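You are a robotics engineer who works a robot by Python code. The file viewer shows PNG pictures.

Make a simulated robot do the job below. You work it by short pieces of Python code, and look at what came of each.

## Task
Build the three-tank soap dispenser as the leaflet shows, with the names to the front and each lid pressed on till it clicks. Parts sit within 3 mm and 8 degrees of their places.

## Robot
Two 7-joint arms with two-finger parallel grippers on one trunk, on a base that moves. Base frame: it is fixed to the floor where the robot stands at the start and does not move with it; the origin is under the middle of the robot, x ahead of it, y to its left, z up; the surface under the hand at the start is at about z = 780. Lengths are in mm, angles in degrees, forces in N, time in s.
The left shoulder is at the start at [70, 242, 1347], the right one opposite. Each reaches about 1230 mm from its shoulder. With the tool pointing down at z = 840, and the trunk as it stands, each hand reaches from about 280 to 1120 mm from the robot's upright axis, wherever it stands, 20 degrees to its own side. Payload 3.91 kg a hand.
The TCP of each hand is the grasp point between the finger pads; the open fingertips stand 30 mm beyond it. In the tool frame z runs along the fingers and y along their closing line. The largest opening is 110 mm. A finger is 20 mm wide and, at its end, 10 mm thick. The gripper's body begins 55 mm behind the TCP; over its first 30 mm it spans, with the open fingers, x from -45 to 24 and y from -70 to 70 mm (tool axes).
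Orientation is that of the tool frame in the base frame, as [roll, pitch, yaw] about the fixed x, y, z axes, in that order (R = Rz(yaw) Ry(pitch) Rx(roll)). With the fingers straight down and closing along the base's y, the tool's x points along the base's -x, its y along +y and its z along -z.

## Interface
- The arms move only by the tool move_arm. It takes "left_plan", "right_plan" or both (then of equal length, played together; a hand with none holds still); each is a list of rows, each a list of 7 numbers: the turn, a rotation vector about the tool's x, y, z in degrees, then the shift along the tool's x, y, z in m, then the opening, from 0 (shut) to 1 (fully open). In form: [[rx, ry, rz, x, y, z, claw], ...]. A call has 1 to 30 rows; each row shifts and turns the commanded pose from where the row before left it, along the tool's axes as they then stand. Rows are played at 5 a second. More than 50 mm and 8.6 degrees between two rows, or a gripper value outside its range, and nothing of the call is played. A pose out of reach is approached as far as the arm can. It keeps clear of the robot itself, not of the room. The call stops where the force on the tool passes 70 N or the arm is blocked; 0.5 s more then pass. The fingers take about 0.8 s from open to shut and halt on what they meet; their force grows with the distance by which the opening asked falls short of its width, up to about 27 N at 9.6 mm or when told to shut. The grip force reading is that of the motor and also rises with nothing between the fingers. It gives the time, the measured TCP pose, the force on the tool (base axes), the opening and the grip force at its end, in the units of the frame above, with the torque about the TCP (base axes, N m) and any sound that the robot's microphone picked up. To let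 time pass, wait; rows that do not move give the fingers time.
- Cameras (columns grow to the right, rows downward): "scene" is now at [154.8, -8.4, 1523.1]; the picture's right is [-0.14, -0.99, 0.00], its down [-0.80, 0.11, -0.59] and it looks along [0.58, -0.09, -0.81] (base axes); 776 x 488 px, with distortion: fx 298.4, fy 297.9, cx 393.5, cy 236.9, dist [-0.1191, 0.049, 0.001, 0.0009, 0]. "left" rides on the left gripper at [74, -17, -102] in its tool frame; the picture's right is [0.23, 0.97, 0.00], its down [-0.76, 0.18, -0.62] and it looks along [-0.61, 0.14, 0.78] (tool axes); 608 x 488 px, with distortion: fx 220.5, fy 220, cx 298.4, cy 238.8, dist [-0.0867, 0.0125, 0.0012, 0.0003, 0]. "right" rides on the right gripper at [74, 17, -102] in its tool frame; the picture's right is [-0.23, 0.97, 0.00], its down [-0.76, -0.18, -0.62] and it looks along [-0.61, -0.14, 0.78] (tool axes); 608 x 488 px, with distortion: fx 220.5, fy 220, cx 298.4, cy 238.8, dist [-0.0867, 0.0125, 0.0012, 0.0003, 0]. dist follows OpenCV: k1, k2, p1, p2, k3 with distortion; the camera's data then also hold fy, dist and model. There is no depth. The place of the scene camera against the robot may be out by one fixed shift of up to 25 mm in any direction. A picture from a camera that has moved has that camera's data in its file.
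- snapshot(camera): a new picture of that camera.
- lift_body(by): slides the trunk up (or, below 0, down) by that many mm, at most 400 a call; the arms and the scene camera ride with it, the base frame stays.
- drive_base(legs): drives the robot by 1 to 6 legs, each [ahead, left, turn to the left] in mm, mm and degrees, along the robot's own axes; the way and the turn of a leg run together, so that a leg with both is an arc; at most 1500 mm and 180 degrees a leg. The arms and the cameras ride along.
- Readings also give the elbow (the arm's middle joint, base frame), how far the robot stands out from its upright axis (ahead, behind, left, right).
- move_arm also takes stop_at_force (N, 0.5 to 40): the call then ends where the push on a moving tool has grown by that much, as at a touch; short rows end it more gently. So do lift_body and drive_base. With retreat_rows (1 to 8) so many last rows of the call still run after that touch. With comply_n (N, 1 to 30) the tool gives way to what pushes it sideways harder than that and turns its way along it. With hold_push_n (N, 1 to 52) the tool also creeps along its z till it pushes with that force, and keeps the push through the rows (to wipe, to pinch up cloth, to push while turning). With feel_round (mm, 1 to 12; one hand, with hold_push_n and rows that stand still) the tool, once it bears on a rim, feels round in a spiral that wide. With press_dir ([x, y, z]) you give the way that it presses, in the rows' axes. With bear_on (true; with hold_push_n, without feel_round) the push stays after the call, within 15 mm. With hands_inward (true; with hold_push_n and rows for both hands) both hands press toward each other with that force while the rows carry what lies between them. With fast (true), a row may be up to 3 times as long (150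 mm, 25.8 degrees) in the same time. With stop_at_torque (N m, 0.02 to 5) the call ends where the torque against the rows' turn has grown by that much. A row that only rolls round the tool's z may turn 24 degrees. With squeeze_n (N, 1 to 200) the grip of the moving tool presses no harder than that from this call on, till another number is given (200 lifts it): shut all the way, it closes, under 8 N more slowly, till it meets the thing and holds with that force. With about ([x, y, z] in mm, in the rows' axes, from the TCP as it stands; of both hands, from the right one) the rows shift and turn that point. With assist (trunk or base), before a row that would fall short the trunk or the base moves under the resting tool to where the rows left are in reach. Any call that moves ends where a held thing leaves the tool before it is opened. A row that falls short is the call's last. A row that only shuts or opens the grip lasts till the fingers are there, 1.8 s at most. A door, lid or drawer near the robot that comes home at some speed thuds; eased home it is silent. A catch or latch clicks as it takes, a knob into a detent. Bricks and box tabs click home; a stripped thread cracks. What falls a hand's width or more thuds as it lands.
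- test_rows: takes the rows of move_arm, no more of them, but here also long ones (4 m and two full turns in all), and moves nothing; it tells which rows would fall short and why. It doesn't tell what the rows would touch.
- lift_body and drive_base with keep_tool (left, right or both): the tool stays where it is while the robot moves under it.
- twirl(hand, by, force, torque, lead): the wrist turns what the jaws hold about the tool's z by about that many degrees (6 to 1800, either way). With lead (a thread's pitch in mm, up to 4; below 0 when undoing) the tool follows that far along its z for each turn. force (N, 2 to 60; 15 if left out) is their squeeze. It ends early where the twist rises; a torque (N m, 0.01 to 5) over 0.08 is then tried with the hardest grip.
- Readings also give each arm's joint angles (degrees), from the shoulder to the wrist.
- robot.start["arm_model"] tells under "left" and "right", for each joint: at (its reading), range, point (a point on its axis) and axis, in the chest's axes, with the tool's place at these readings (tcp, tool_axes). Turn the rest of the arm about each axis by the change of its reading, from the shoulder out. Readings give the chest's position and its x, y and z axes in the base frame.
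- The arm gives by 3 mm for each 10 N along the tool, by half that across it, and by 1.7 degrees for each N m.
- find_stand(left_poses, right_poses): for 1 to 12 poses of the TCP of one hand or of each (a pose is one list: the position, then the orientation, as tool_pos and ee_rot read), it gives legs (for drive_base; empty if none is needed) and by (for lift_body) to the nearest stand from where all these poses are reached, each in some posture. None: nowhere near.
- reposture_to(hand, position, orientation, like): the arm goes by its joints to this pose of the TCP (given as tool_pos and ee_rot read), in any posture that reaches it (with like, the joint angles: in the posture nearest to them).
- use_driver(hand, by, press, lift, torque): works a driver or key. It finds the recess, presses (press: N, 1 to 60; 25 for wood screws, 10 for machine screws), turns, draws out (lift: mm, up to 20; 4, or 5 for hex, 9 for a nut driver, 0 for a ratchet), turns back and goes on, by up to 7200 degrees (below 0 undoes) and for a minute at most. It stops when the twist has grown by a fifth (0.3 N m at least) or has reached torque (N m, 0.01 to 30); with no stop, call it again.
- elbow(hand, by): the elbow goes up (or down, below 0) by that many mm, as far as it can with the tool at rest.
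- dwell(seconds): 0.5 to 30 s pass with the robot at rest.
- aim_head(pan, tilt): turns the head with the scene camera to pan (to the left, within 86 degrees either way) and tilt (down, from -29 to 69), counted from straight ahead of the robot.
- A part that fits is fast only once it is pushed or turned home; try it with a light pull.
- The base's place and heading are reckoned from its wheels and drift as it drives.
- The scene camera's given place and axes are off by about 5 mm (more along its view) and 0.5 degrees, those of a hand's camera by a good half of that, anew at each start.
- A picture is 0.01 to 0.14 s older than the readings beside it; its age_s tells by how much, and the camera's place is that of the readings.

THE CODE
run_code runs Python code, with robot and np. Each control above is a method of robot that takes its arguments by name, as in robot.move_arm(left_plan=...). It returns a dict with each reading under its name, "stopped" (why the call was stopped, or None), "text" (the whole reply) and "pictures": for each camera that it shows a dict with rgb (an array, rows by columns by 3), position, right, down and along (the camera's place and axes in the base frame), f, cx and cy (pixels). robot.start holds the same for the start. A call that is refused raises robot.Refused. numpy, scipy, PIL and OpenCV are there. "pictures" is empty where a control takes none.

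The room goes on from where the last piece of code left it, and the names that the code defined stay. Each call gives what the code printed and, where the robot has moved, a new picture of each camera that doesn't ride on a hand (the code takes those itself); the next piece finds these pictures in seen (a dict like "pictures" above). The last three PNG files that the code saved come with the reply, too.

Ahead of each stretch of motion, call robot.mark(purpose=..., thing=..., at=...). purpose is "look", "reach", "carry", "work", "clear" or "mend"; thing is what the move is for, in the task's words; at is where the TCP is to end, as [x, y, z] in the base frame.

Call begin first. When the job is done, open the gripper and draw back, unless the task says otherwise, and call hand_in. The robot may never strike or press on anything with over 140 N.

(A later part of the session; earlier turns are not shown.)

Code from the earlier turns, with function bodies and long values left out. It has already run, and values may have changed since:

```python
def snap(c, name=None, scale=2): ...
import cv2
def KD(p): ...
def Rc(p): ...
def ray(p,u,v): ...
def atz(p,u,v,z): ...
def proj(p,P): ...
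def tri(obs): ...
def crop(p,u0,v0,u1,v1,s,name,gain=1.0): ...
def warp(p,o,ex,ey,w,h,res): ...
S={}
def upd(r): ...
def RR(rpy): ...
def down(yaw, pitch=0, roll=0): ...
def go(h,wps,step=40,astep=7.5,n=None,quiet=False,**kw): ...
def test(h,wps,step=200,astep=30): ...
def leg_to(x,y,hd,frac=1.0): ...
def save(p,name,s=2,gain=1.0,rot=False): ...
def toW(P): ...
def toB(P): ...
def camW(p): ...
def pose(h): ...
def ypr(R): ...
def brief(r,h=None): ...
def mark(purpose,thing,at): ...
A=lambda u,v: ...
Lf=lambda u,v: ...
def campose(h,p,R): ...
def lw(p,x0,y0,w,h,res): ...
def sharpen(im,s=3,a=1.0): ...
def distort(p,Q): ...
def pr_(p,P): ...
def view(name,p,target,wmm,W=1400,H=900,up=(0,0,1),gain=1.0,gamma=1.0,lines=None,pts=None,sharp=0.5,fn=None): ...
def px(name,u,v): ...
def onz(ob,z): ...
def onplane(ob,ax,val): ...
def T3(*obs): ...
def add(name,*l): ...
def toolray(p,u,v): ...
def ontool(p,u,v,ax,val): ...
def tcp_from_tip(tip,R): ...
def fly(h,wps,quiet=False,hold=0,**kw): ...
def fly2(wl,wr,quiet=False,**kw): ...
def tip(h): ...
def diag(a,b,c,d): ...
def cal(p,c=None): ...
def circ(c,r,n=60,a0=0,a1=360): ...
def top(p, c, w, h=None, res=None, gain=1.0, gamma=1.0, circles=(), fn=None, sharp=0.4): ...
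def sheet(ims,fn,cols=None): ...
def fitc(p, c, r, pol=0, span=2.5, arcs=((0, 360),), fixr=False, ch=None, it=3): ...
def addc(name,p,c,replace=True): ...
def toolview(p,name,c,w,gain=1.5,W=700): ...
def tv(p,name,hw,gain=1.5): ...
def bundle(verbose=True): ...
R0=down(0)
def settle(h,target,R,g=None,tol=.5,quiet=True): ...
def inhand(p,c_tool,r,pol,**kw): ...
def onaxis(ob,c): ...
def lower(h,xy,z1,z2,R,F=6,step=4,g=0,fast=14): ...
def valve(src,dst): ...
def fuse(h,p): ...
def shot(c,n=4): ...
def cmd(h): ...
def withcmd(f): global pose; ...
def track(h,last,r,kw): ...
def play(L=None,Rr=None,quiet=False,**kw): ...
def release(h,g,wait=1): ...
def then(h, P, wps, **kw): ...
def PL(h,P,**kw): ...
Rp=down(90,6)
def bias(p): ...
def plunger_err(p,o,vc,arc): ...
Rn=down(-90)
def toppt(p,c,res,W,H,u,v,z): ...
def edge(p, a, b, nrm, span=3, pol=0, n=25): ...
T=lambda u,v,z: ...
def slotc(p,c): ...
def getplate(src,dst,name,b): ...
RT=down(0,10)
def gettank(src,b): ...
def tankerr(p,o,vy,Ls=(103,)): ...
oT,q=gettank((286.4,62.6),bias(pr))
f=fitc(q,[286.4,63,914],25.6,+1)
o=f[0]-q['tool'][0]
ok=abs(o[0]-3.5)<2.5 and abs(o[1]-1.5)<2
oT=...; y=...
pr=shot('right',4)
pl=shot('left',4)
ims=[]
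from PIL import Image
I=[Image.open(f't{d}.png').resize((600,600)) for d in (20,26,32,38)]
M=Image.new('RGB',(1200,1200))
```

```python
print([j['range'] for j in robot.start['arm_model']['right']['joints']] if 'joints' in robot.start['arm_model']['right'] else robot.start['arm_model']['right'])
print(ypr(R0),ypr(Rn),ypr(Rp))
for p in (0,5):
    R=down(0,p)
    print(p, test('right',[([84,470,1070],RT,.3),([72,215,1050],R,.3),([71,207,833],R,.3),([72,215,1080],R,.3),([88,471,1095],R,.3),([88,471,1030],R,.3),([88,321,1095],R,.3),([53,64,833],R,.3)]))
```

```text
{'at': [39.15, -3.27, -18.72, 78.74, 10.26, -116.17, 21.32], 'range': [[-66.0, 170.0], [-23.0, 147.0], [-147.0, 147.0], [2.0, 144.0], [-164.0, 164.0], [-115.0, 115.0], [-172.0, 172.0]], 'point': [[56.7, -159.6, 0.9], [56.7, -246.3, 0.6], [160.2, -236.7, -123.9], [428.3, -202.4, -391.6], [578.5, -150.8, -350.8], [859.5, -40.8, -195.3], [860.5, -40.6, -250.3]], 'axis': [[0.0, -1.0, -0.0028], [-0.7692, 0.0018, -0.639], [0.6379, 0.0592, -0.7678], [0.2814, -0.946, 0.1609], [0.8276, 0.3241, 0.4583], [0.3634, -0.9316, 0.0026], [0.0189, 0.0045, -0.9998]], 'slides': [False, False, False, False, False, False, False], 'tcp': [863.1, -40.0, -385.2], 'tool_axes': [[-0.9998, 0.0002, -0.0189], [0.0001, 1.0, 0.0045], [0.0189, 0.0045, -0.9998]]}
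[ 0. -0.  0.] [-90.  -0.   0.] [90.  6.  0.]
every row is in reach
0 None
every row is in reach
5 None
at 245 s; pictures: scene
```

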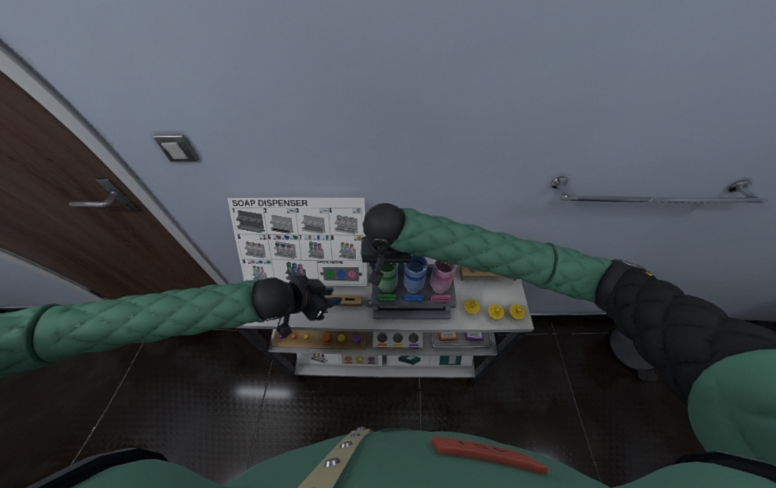

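```python
RS=down(0,3)
c,_=cmd('right')
pre=tcp_from_tip([71.5,207.0,830],RS)
mark('clear','green tank',c+[0,0,40])
PL('right',then('right',release('right',.575),[(c+[0,0,42],RT,.575,20)],ease=False))
mark('reach','strainer',pre)
fly('right',[([78,300,1078],down(0,7),.35),([71,212,1050],RS,.26),(pre+[0,0,40],RS,.26),(pre,RS,.26,20)],blend=35)
pr=shot('right',4)
print(bias(pr))
save(pr,'r.png',2,1.2,True)
print(fitc(pr,[71.5,207.5,800],25,-1,ch=(.5,.5,-1)))
top(pr,[71.5,207.5,800],90,gain=1.3,circles=[([71.5,207.5,800],25),([71.5,207.5,814],6)],fn='t.png')
```

```text
right W [  84.9  469.7 1069.7] ypr [-0.2 10.2  0.1] F [-0.5 -1.8 -0.2] T [-0.03, 0.02, -0.02] w 62.9 gf 0.1 q [  46   26  -72  121   42 -104   81] elb [ -45.  -15. 1154.]
t 246.3 stopped: None
right W [ 68.7 208.  859.2] ypr [0.  3.  0.2] F [-0.9 -0.1 -0.3] T [0.02, -0.01, 0.01] w 29.1 gf 0.0 q [ 31  50 -70 112  43 -76  62] elb [-206. -205. 1181.]
t 249.9 stopped: None
[-0.3 -0.7  0.3]
(array([ 71. , 208.8, 800. ]), 24.9, 0.19, 82)
at 250 s; pictures: scene, r.png, t.png
```

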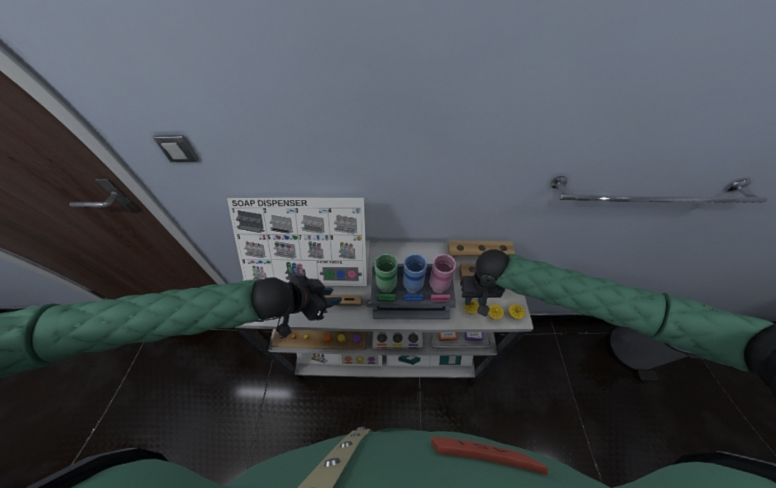

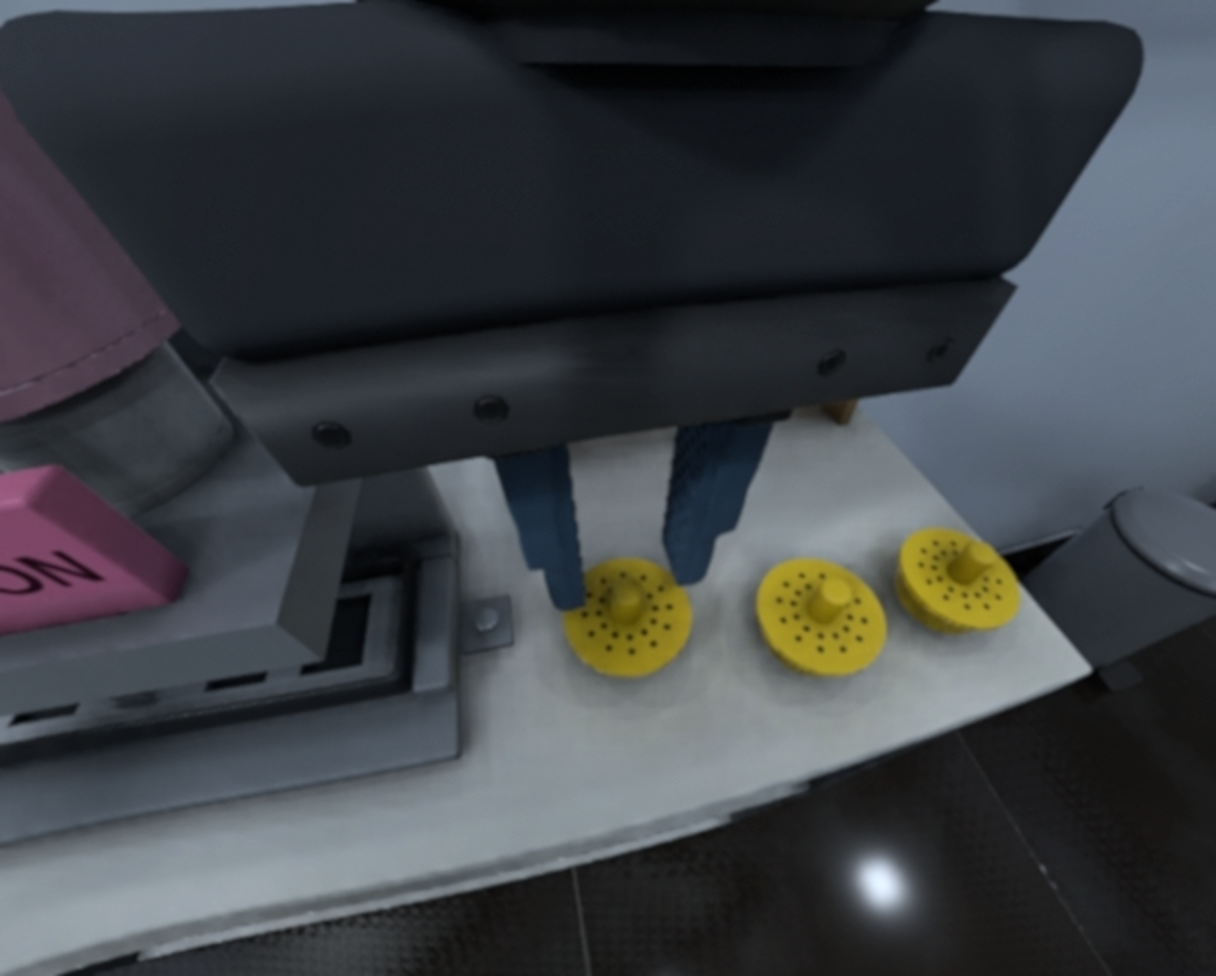

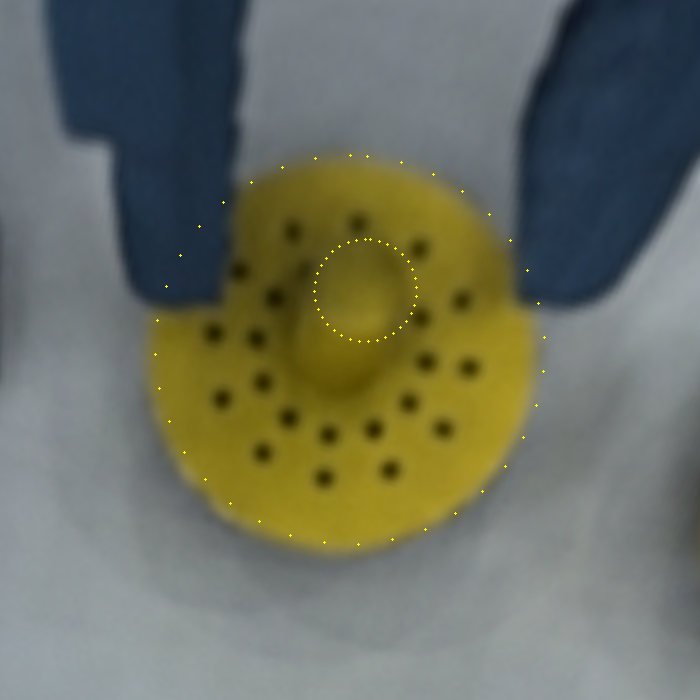

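```python
ps=shot('scene',4)
for c in ([71.5,208.5],[52.5,135],[53.6,64]):
    print(fitc(pr,[*c,800],24.6,-1,ch=(.5,.5,-1),span=4), fitc(q,[*c,800],24.6,-1,ch=(.5,.5,-1)) if False else '')
view('a',pr,[53.6,64,800],80,W=1000,H=800,gain=1.4)
sheet([top(pr,[52.5,135,800],90,gain=1.3,circles=[([52.5,135,800],24.6),([52.5,135,814],6)]),top(pr,[53.6,64,800],90,gain=1.3,circles=[([53.6,64,800],24.6),([53.6,64,814],6)])],'t.png')
```

```text
(array([ 71. , 208.8, 800. ]), 24.9, 0.16, 82) 
(array([ 52.6, 135. , 800. ]), 25.11, 0.23, 90) 
(array([ 52.5,  67. , 800. ]), 25.17, 0.31, 90)
at 250 s; pictures: a.png, t.png
```

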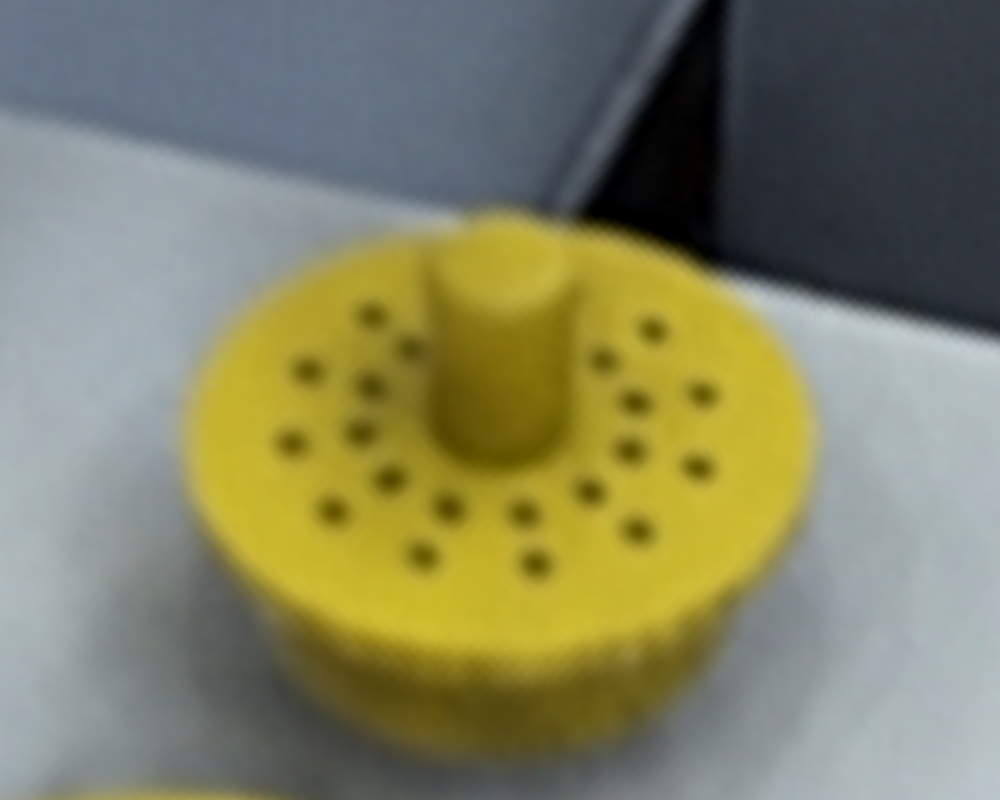

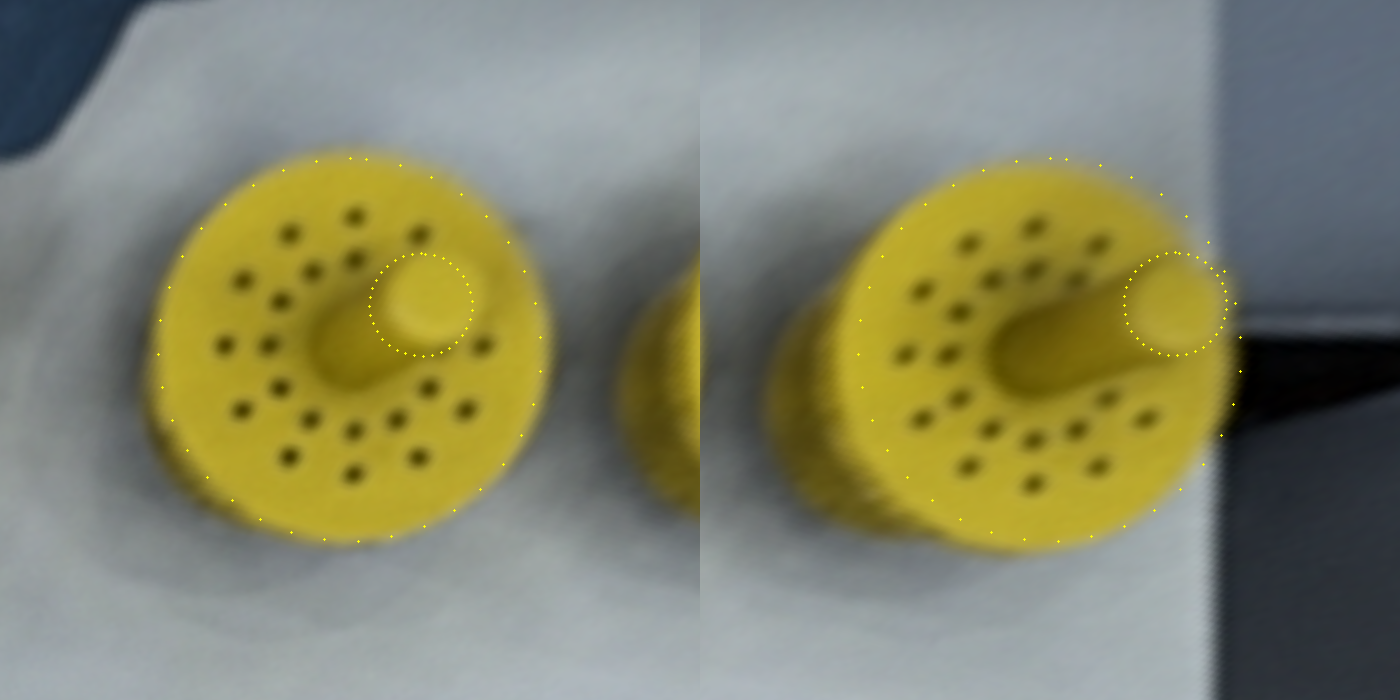

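```python
def getstr(x,y,b,z=803.5):
    fly('right',[(tcp_from_tip([x+.3,y-1.5,z],RS)+b*.6,RS,.24,10)],quiet=True)
    go('right',[(None,None,0)],n=1,squeeze_n=20)
    return shot('right',4)
q=getstr(71.3,208.7,bias(pr))
print(q['tool'][0], fitc(q,[71.5,208.7,800],24.8,-1,ch=(.5,.5,-1)))
top(q,[71.5,208.7,800],90,gain=1.3,circles=[([71.5,208.7,800],24.8),([71.5,208.7,815],6)],fn='t.png')
save(q,'r.png',2,1.2,True)
```

```text
right W [ 69.5 208.1 832.5] ypr [ 0.   3.2 -0. ] F [0.2 0.5 1.1] T [0.0, -0.02, -0.01] w 11.1 gf 16.4 q [ 30  49 -71 110  42 -74  61] elb [-208. -196. 1172.]
t 253.3 stopped: None
[ 70.3 207.5 832.3] (array([ 69.9, 208.9, 800. ]), 24.6, 0.2, 64)
at 253 s; pictures: scene, t.png, r.png
```

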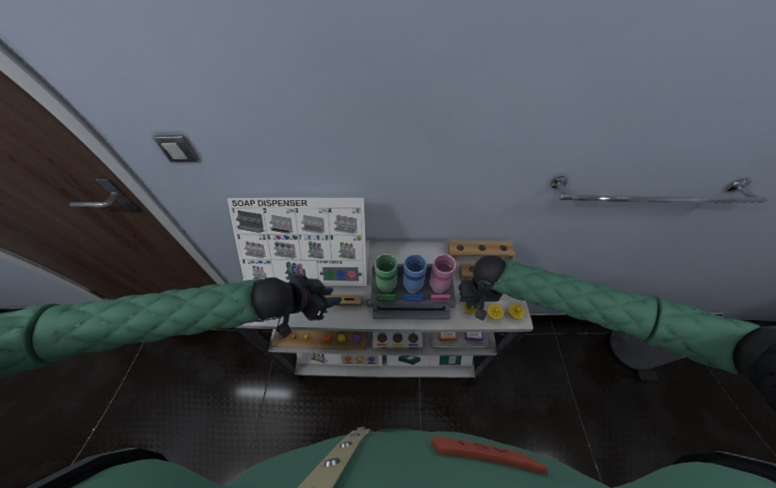

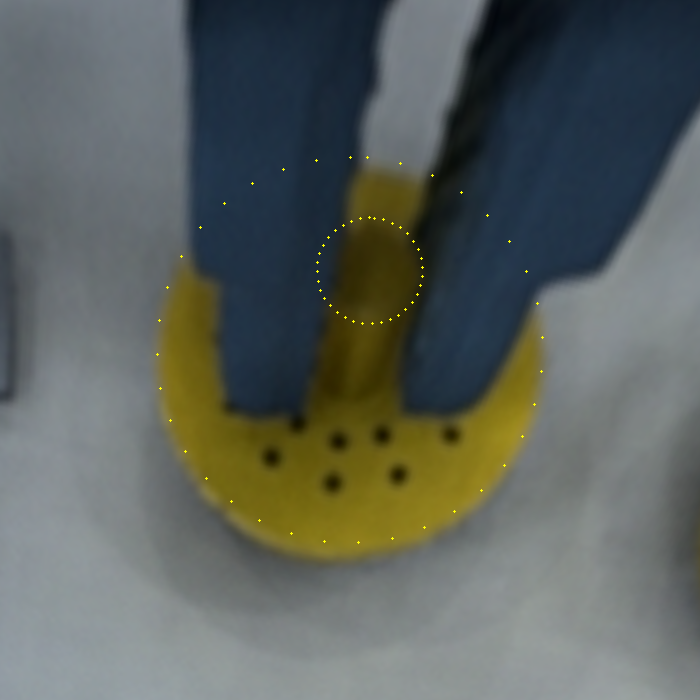

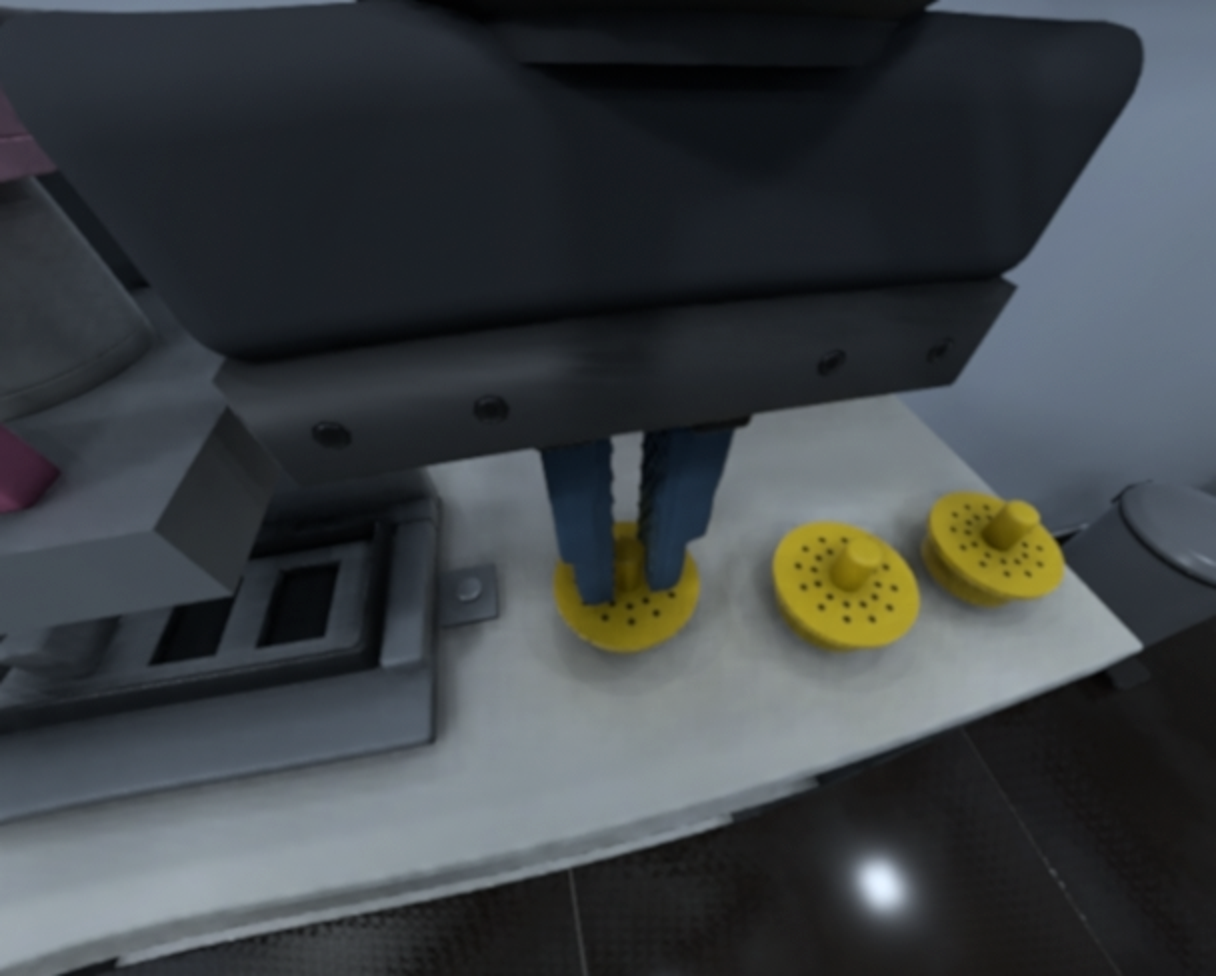

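```python
oS=np.array([0.6,1.2,-32.3])
def tostr(tc,oS,src):
    c,_=cmd('right')
    mark('carry','strainer',np.array([*tc,999])-oS)
    wp=[(c+[0,0,30],RS,0,20),(np.array([src[0]+5,min(src[1]+60,215),1010])-oS,RS,0),(np.array([tc[0]-3,250,1068])-oS,RS,0)]
    if tc[1]>350: wp.append((np.array([tc[0],tc[1]-25,1068])-oS,RS,0))
    else: wp.append((np.array([tc[0],tc[1]-12,1066])-oS,RS,0))
    wp.append((np.array([*tc,1048])-oS,RS,0,15))
    fly('right',wp,blend=30)
def strerr(p,tc,oS,fn='t.png'):
    c=p['tool'][0]+oS
    ff=fitc(p,c,24.8,-1,ch=(.5,.5,-1),arcs=((75,285),),fixr=True,span=2)
    fi=fitc(p,[*tc,1022],25.5,+1,arcs=((120,240),),fixr=True,span=3)
    fo=fitc(p,[*tc,1022],28.5,0,arcs=((100,260),),fixr=True,span=3)
    print('tool',p['tool'][0],'expected',c,'\nflange',ff,'\nrim in',fi,'\nrim out',fo)
    top(p,[*tc,1022],100,gain=1.3,circles=[(c,24.8),([*tc,1022],25.5),([*tc,1022],28.5)],fn=fn,res=.1)
tc=(87.5,322.6)
tostr(tc,oS,(71,208))
pr=shot('right',5); print(bias(pr))
strerr(pr,tc,oS); save(pr,'r.png',2,1.2,True)
```

```text
right W [  88.   321.5 1080.7] ypr [ 0.   3.2 -0.1] F [-0.6 -0.2 -0.2] T [-0.02, 0.01, 0.02] w 11.1 gf 15.6 q [  44   42  -66  126   55 -100   73] elb [ -99. -145. 1204.]
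t 255.9 stopped: None
[-0.7 -0.2 -0.6]
tool [  88.   321.6 1081. ] expected [  88.6  322.8 1048.7] 
flange (array([  87.3,  323.3, 1048.7]), 24.8, 0.2, 53) 
rim in (array([  87. ,  322.3, 1022. ]), 25.5, 0.21, 30) 
rim out (array([  90.4,  322.2, 1022. ]), 28.5, 0.28, 40)
at 256 s; pictures: scene, t.png, r.png
```

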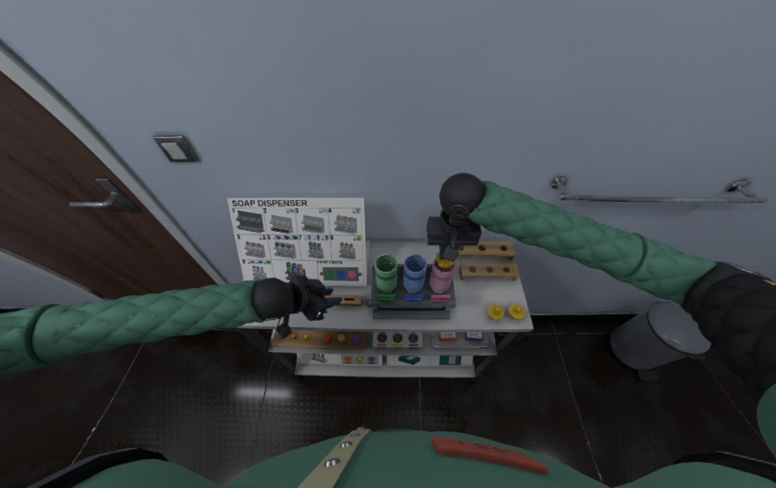

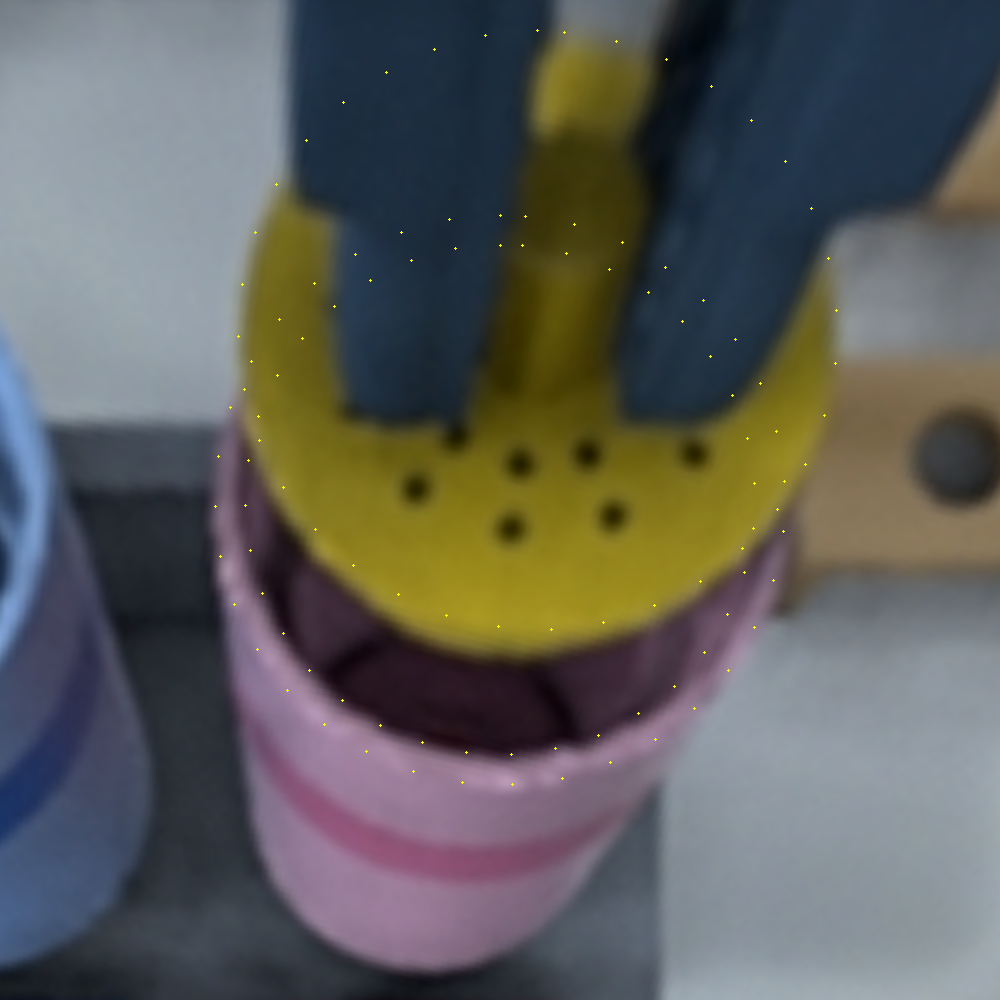

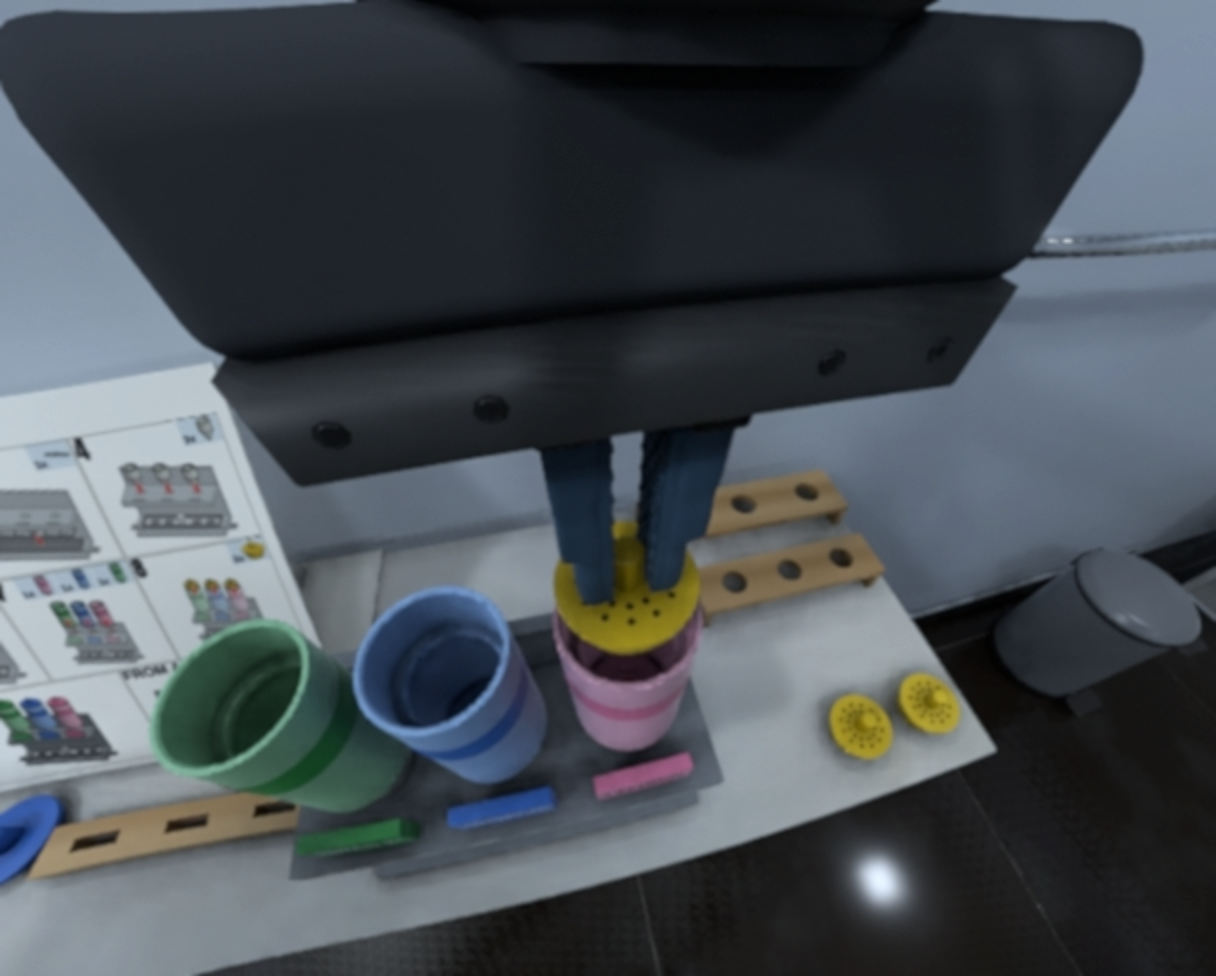

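```python
for yy in (397.8,472):
    print(fitc(pr,[87.5,yy,1022],25.5,+1), fitc(pr,[87.5,yy,1022],25.5,+1,arcs=((120,240),),fixr=True))
sheet([top(pr,[87.5,yy,1022],80,gain=1.3,circles=[([87.5,yy,1022],25.5),([87.5,yy,1022],28.5),([87.5,yy,995.5],25.5),([87.5,yy,995.5],21)]) for yy in (472,397.8)],'t.png')
print(cmd('right')[0])
```

```text
(array([  87.6,  396.8, 1022. ]), 25.76, 0.2, 90) (array([  87.4,  397. , 1022. ]), 25.5, 0.11, 30)
(array([  87.8,  471.4, 1022. ]), 26.11, 0.2, 90) (array([  87.2,  471.6, 1022. ]), 25.5, 0.2, 30)
[  87.2  321.4 1080.4]
at 256 s; pictures: t.png
```

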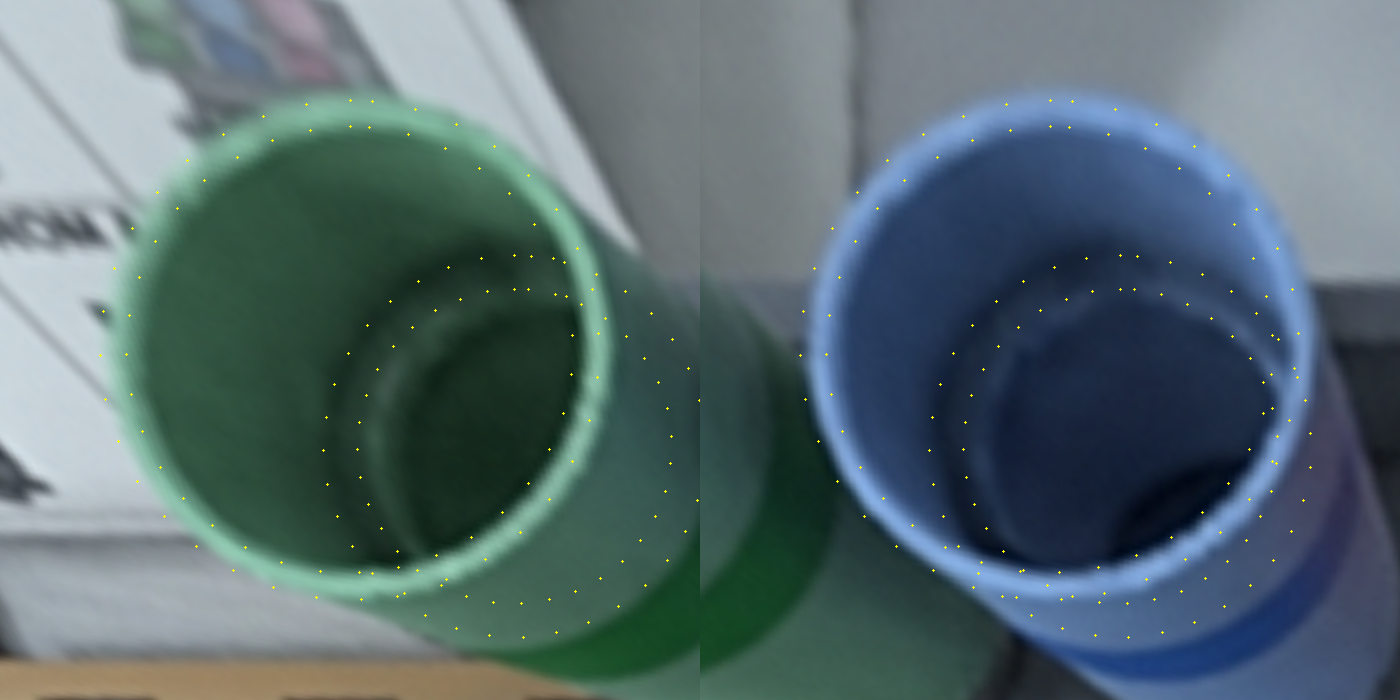

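```python
fly('right',[([85.9,320.9,1060],RS,0,9)])
pr=shot('right',5); print(bias(pr))
strerr(pr,(87.3,322.3),oS)
print(fitc(pr,[87.5,397,1022],25.5,+1))
```

```text
right W [  87.   319.9 1059.7] ypr [ 0.   3.2 -0.1] F [-0.3 -0.5 -0.4] T [0.01, 0.01, -0.02] w 11.1 gf 16.2 q [ 43  42 -67 125  53 -98  72] elb [-110. -146. 1195.]
t 257.8 stopped: None
[-1.5  0.5 -0.8]
tool [  87.8  320.1 1060.7] expected [  88.4  321.3 1028.4] 
flange (array([  87.1,  321.8, 1028.4]), 24.8, 0.19, 53) 
rim in (array([  87.6,  322.3, 1022. ]), 25.5, 0.21, 30) 
rim out (array([  91. ,  322.5, 1022. ]), 28.5, 0.42, 40)
(array([  88.5,  396.8, 1022. ]), 25.76, 0.21, 90)
at 258 s; pictures: scene, t.png
```

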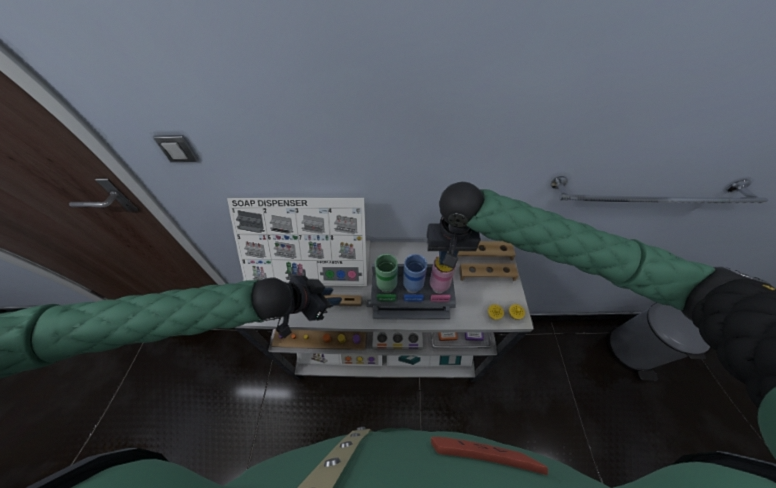

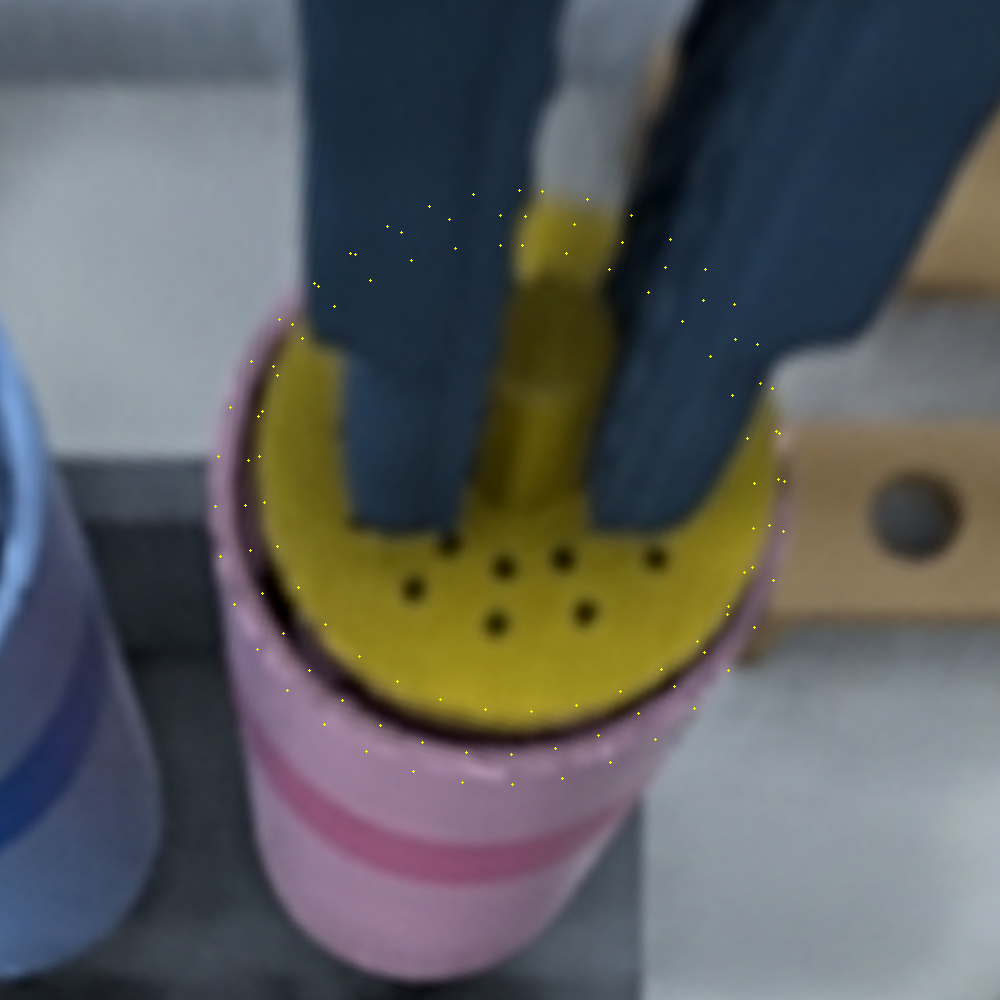

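```python
c,_=cmd('right'); xy=c[:2]+[-.2,1.0]
r=go('right',[([*xy,1058.5],RS,0,2),([*xy,1052],RS,0,2.5),([*xy,1025],RS,0,4)],stop_at_force=5)
pr=shot('right',5); print(bias(pr))
strerr(pr,(87.8,322.4),oS)
```

```text
right W [  85.9  321.2 1028.2] ypr [ 0.1  3.  -0.1] F [-0.2 -0.2  1.4] T [0.02, -0.02, 0.04] w 11.1 gf 16.5 q [ 41  42 -68 123  51 -96  72] elb [-115. -145. 1185.]
t 260.7 stopped: stopped in row 11 (right hand): the force on the tool changed by as much as was asked; the commanded pose now lies on the row's line, as far along as the tool got
  > stopped in row 11 (right hand): the force on the tool changed by as much as was asked; the commanded pose now lies on the row's line, as far along as the tool got
[-0.5  0.3 -0.3]
tool [  86.4  321.1 1028.5] expected [ 87.  322.3 996.2] 
flange (array([ 87. , 322.2, 996.2]), 24.8, 0.62, 44) 
rim in (array([  86. ,  322.5, 1022. ]), 25.5, 0.15, 30) 
rim out (array([  89.3,  322.1, 1022. ]), 28.5, 0.42, 40)
at 261 s; pictures: scene, t.png
```

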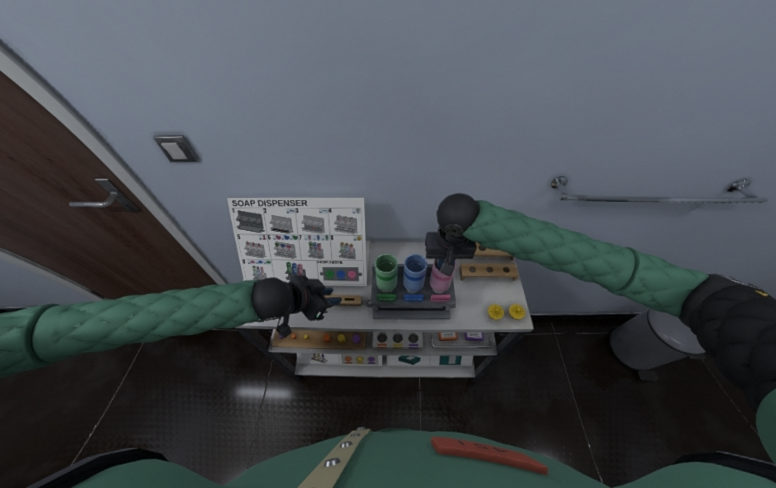

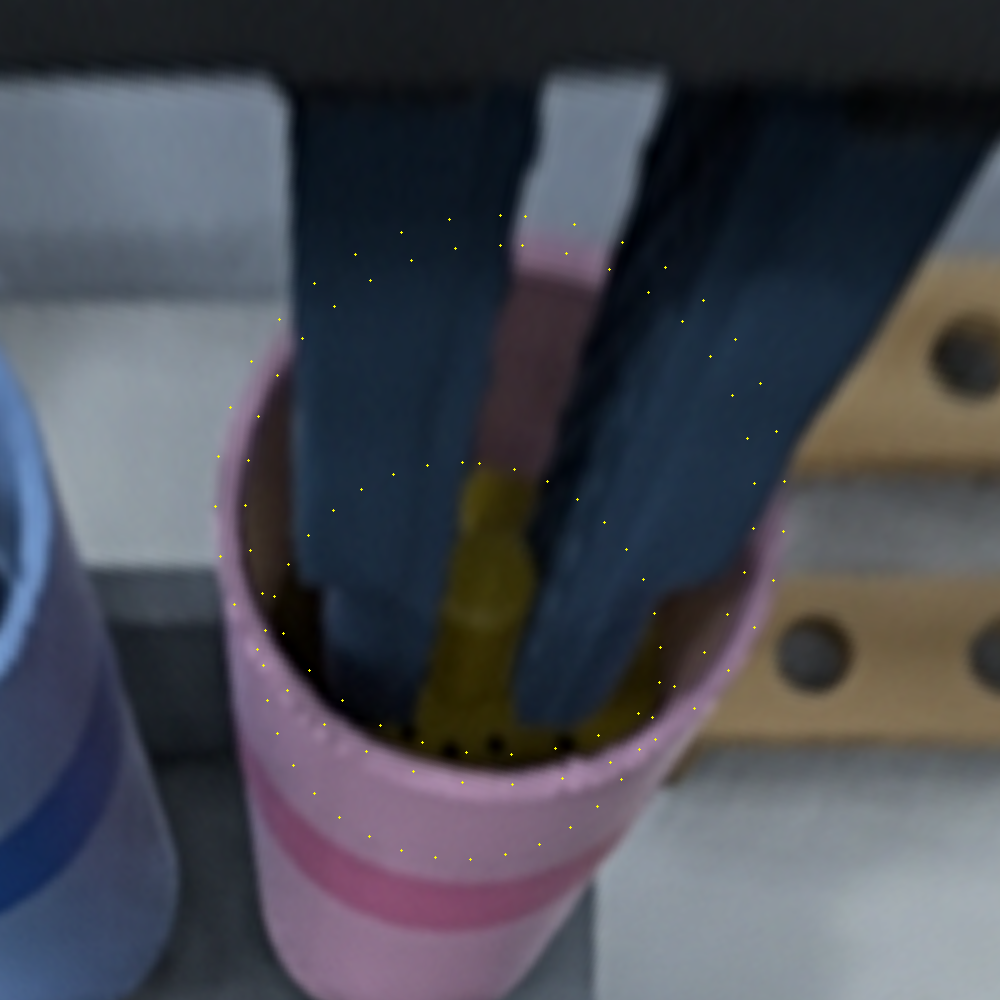

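```python
def leave_str(nxt):
    c,_=cmd('right')
    mark('clear','strainer',c+[0,0,42])
    PL('right',then('right',release('right',.15),[(c+[0,0,14],RS,.15,10),(c+[0,0,42],RS,.15,20)],ease=False))
    pic=shot('right',4)
    if nxt is not None:
        pre=tcp_from_tip([nxt[0],nxt[1]-1.5,830],RS)
        mark('reach','strainer',pre)
        fly('right',[([75,262,1078],RS,.2),([nxt[0]+6,min(nxt[1]+30,170),1000],RS,.25),(pre+[0,0,35],RS,.25),(pre,RS,.25,20)],blend=35)
    return pic
p1=leave_str((52.8,134.5))
pr=shot('right',4); print(bias(pr))
f=fitc(pr,[52.8,134.5,800],24.8,-1,ch=(.5,.5,-1)); print(f)
sheet([top(p1,[87.5,322.4,996],90,gain=1.8,circles=[([87.5,322.4,996],24.8),([87.5,322.4,1022],25.5),([87.5,322.4,1011.5],6)]),top(pr,f[0],90,gain=1.3,circles=[(f[0],24.8),(f[0]+[0,0,15.5],6)])],'t.png')
```

```text
right W [  86.7  321.  1070.7] ypr [ 0.   3.  -0.1] F [0.4 0.2 0.2] T [0.03, -0.01, -0.01] w 16.6 gf 0.0 q [ 43  42 -66 125  54 -99  73] elb [-106. -144. 1194.]
t 262.4 stopped: None
right W [ 52.3 132.9 858.8] ypr [-0.1  3.  -0.1] F [0.1 0.2 0.6] T [0.03, 0.01, 0.0] w 26.8 gf 0.0 q [ 28  58 -69 114  45 -72  58] elb [-243. -247. 1222.]
t 265.4 stopped: None
[-0.4 -0.4  0.9]
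(array([ 52.4, 134.2, 800. ]), 24.73, 0.15, 80)
at 265 s; pictures: scene, t.png
```

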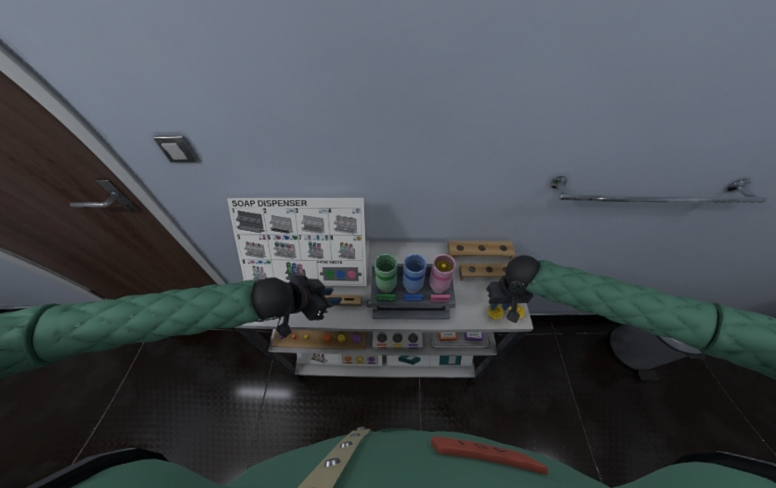

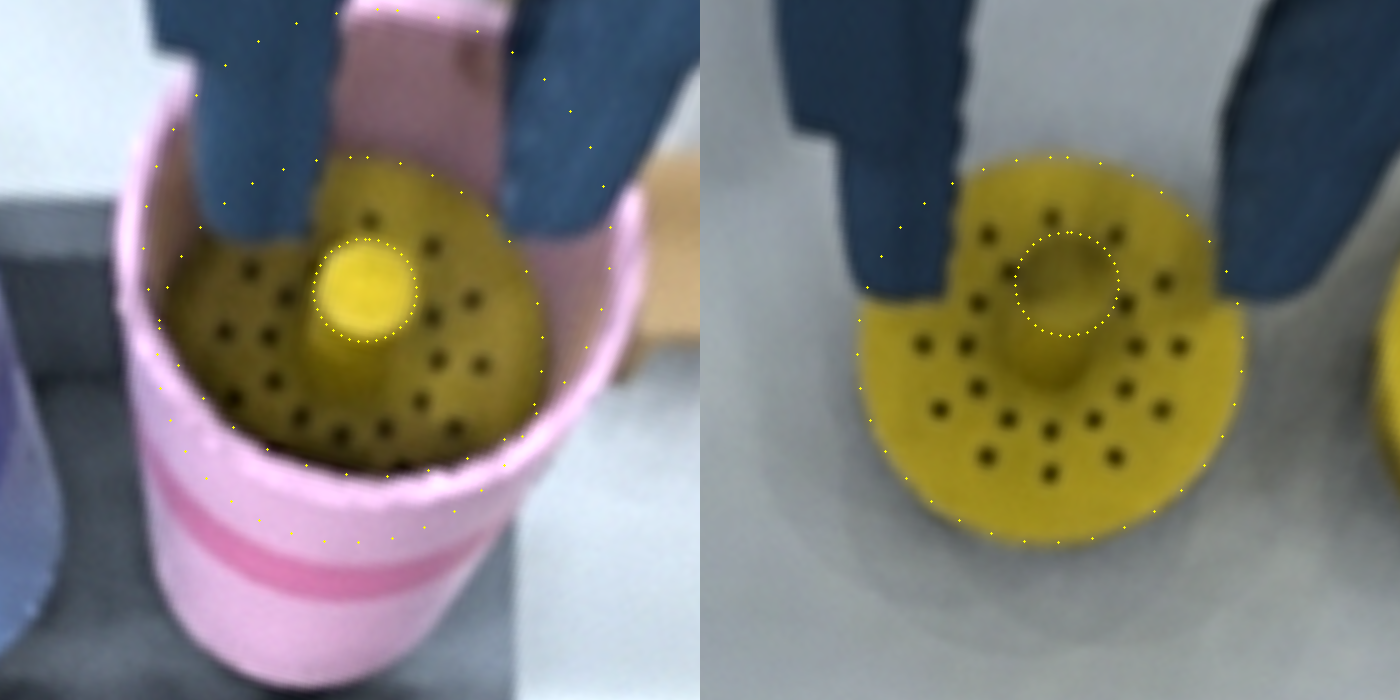

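```python
def holes(p,c):
    # centre of the flange from the ring of holes, on the plane z=c[2]
    I=np.array(top(p,c,60,res=.1,sharp=0)).astype(float); Y=(I[...,0]+I[...,1])/2-I[...,2]
    G=cv2.GaussianBlur(I[...,0],(0,0),5); D=cv2.GaussianBlur(I[...,0],(0,0),16)-G
    Yb=cv2.GaussianBlur(Y,(0,0),14)
    mx=(D==cv2.dilate(D,np.ones((25,25))))&(D>5)&(Yb>.5*np.percentile(Yb,80))
    v,u=np.nonzero(mx); P=np.stack([c[0]-(v-300)*.1,c[1]-(u-300)*.1],1)
    d=np.hypot(*(P-c[:2]).T); r=np.where(abs(d-16.5)<2.2,16.5,np.where(abs(d-11)<2.2,11,0)); P=P[r>0]; r=r[r>0]
    return P,r
def tostr(tc,oS,src,ztop=1029):
    c,_=cmd('right')
    mark('carry','strainer',np.array([*tc,996])-oS)
    wp=[(c+[0,0,30],RS,0,20),(np.array([src[0]+10,min(src[1]+70,205),1000])-oS,RS,0),(np.array([tc[0]-6,255,1068])-oS,RS,0)]
    wp.append((np.array([tc[0],tc[1]-14,1066])-oS,RS,0))
    wp.append((np.array([*tc,1046])-oS,RS,0,15))
    wp.append((np.array([*tc,ztop])-oS,RS,0,9))
    fly('right',wp,blend=25)
q=getstr(52.9,134.2,bias(pr))
f=fitc(q,[52.9,134.2,800],24.8,-1,ch=(.5,.5,-1),arcs=((75,285),),fixr=True,span=2)
oS=f[0]+[1.3,-.4,0]-q['tool'][0]; print(f,oS)
w=S['right']['opening'] if 'right' in S and isinstance(S['right'],dict) and 'opening' in S['right'] else None
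print(w)
top(q,q['tool'][0]+oS,90,gain=1.3,circles=[(q['tool'][0]+oS,24.8),(q['tool'][0]+oS,16.5)],fn='q.png')
if abs(oS[0]-.6)<2 and abs(oS[1]-1.2)<1:
    tc=(86.9,397.2)
    tostr(tc,oS,(53,134))
    pr=shot('right',5); print(bias(pr))
    strerr(pr,tc,oS); print(fitc(pr,[87.5,471.5,1022],25.5,+1))
```

```text
right W [ 52.2 132.6 833.9] ypr [ 0.1  2.7 -0.1] F [-0.6 -0.1  0.8] T [-0.01, -0.01, -0.03] w 10.7 gf 16.1 q [ 27  56 -69 111  44 -70  57] elb [-244. -241. 1210.]
t 268.2 stopped: None
(array([ 52.6, 134.3, 800. ]), 24.8, 0.2, 52) [  2.1   0.8 -34.7]
None
right W [  81.7  397.4 1062.9] ypr [ 0.   2.8 -0.1] F [-0.1  0.7 -0.6] T [0.03, -0.01, 0.0] w 10.7 gf 16.2 q [  48   35  -72  122   53 -100   79] elb [ -57.  -87. 1186.]
t 272.4 stopped: None
[ 1.5 -0.3 -0.9]
tool [  82.4  397.  1064.4] expected [  84.4  397.8 1029.7] 
flange (array([  82.7,  398.3, 1029.7]), 24.8, 0.1, 53) 
rim in (array([  84.6,  398. , 1022. ]), 25.5, 0.16, 30) 
rim out (array([  89.6,  398.4, 1022. ]), 28.5, 0.3, 40)
(array([  86.4,  471.8, 1022. ]), 25.71, 0.25, 90)
at 272 s; pictures: scene, q.png, t.png
```

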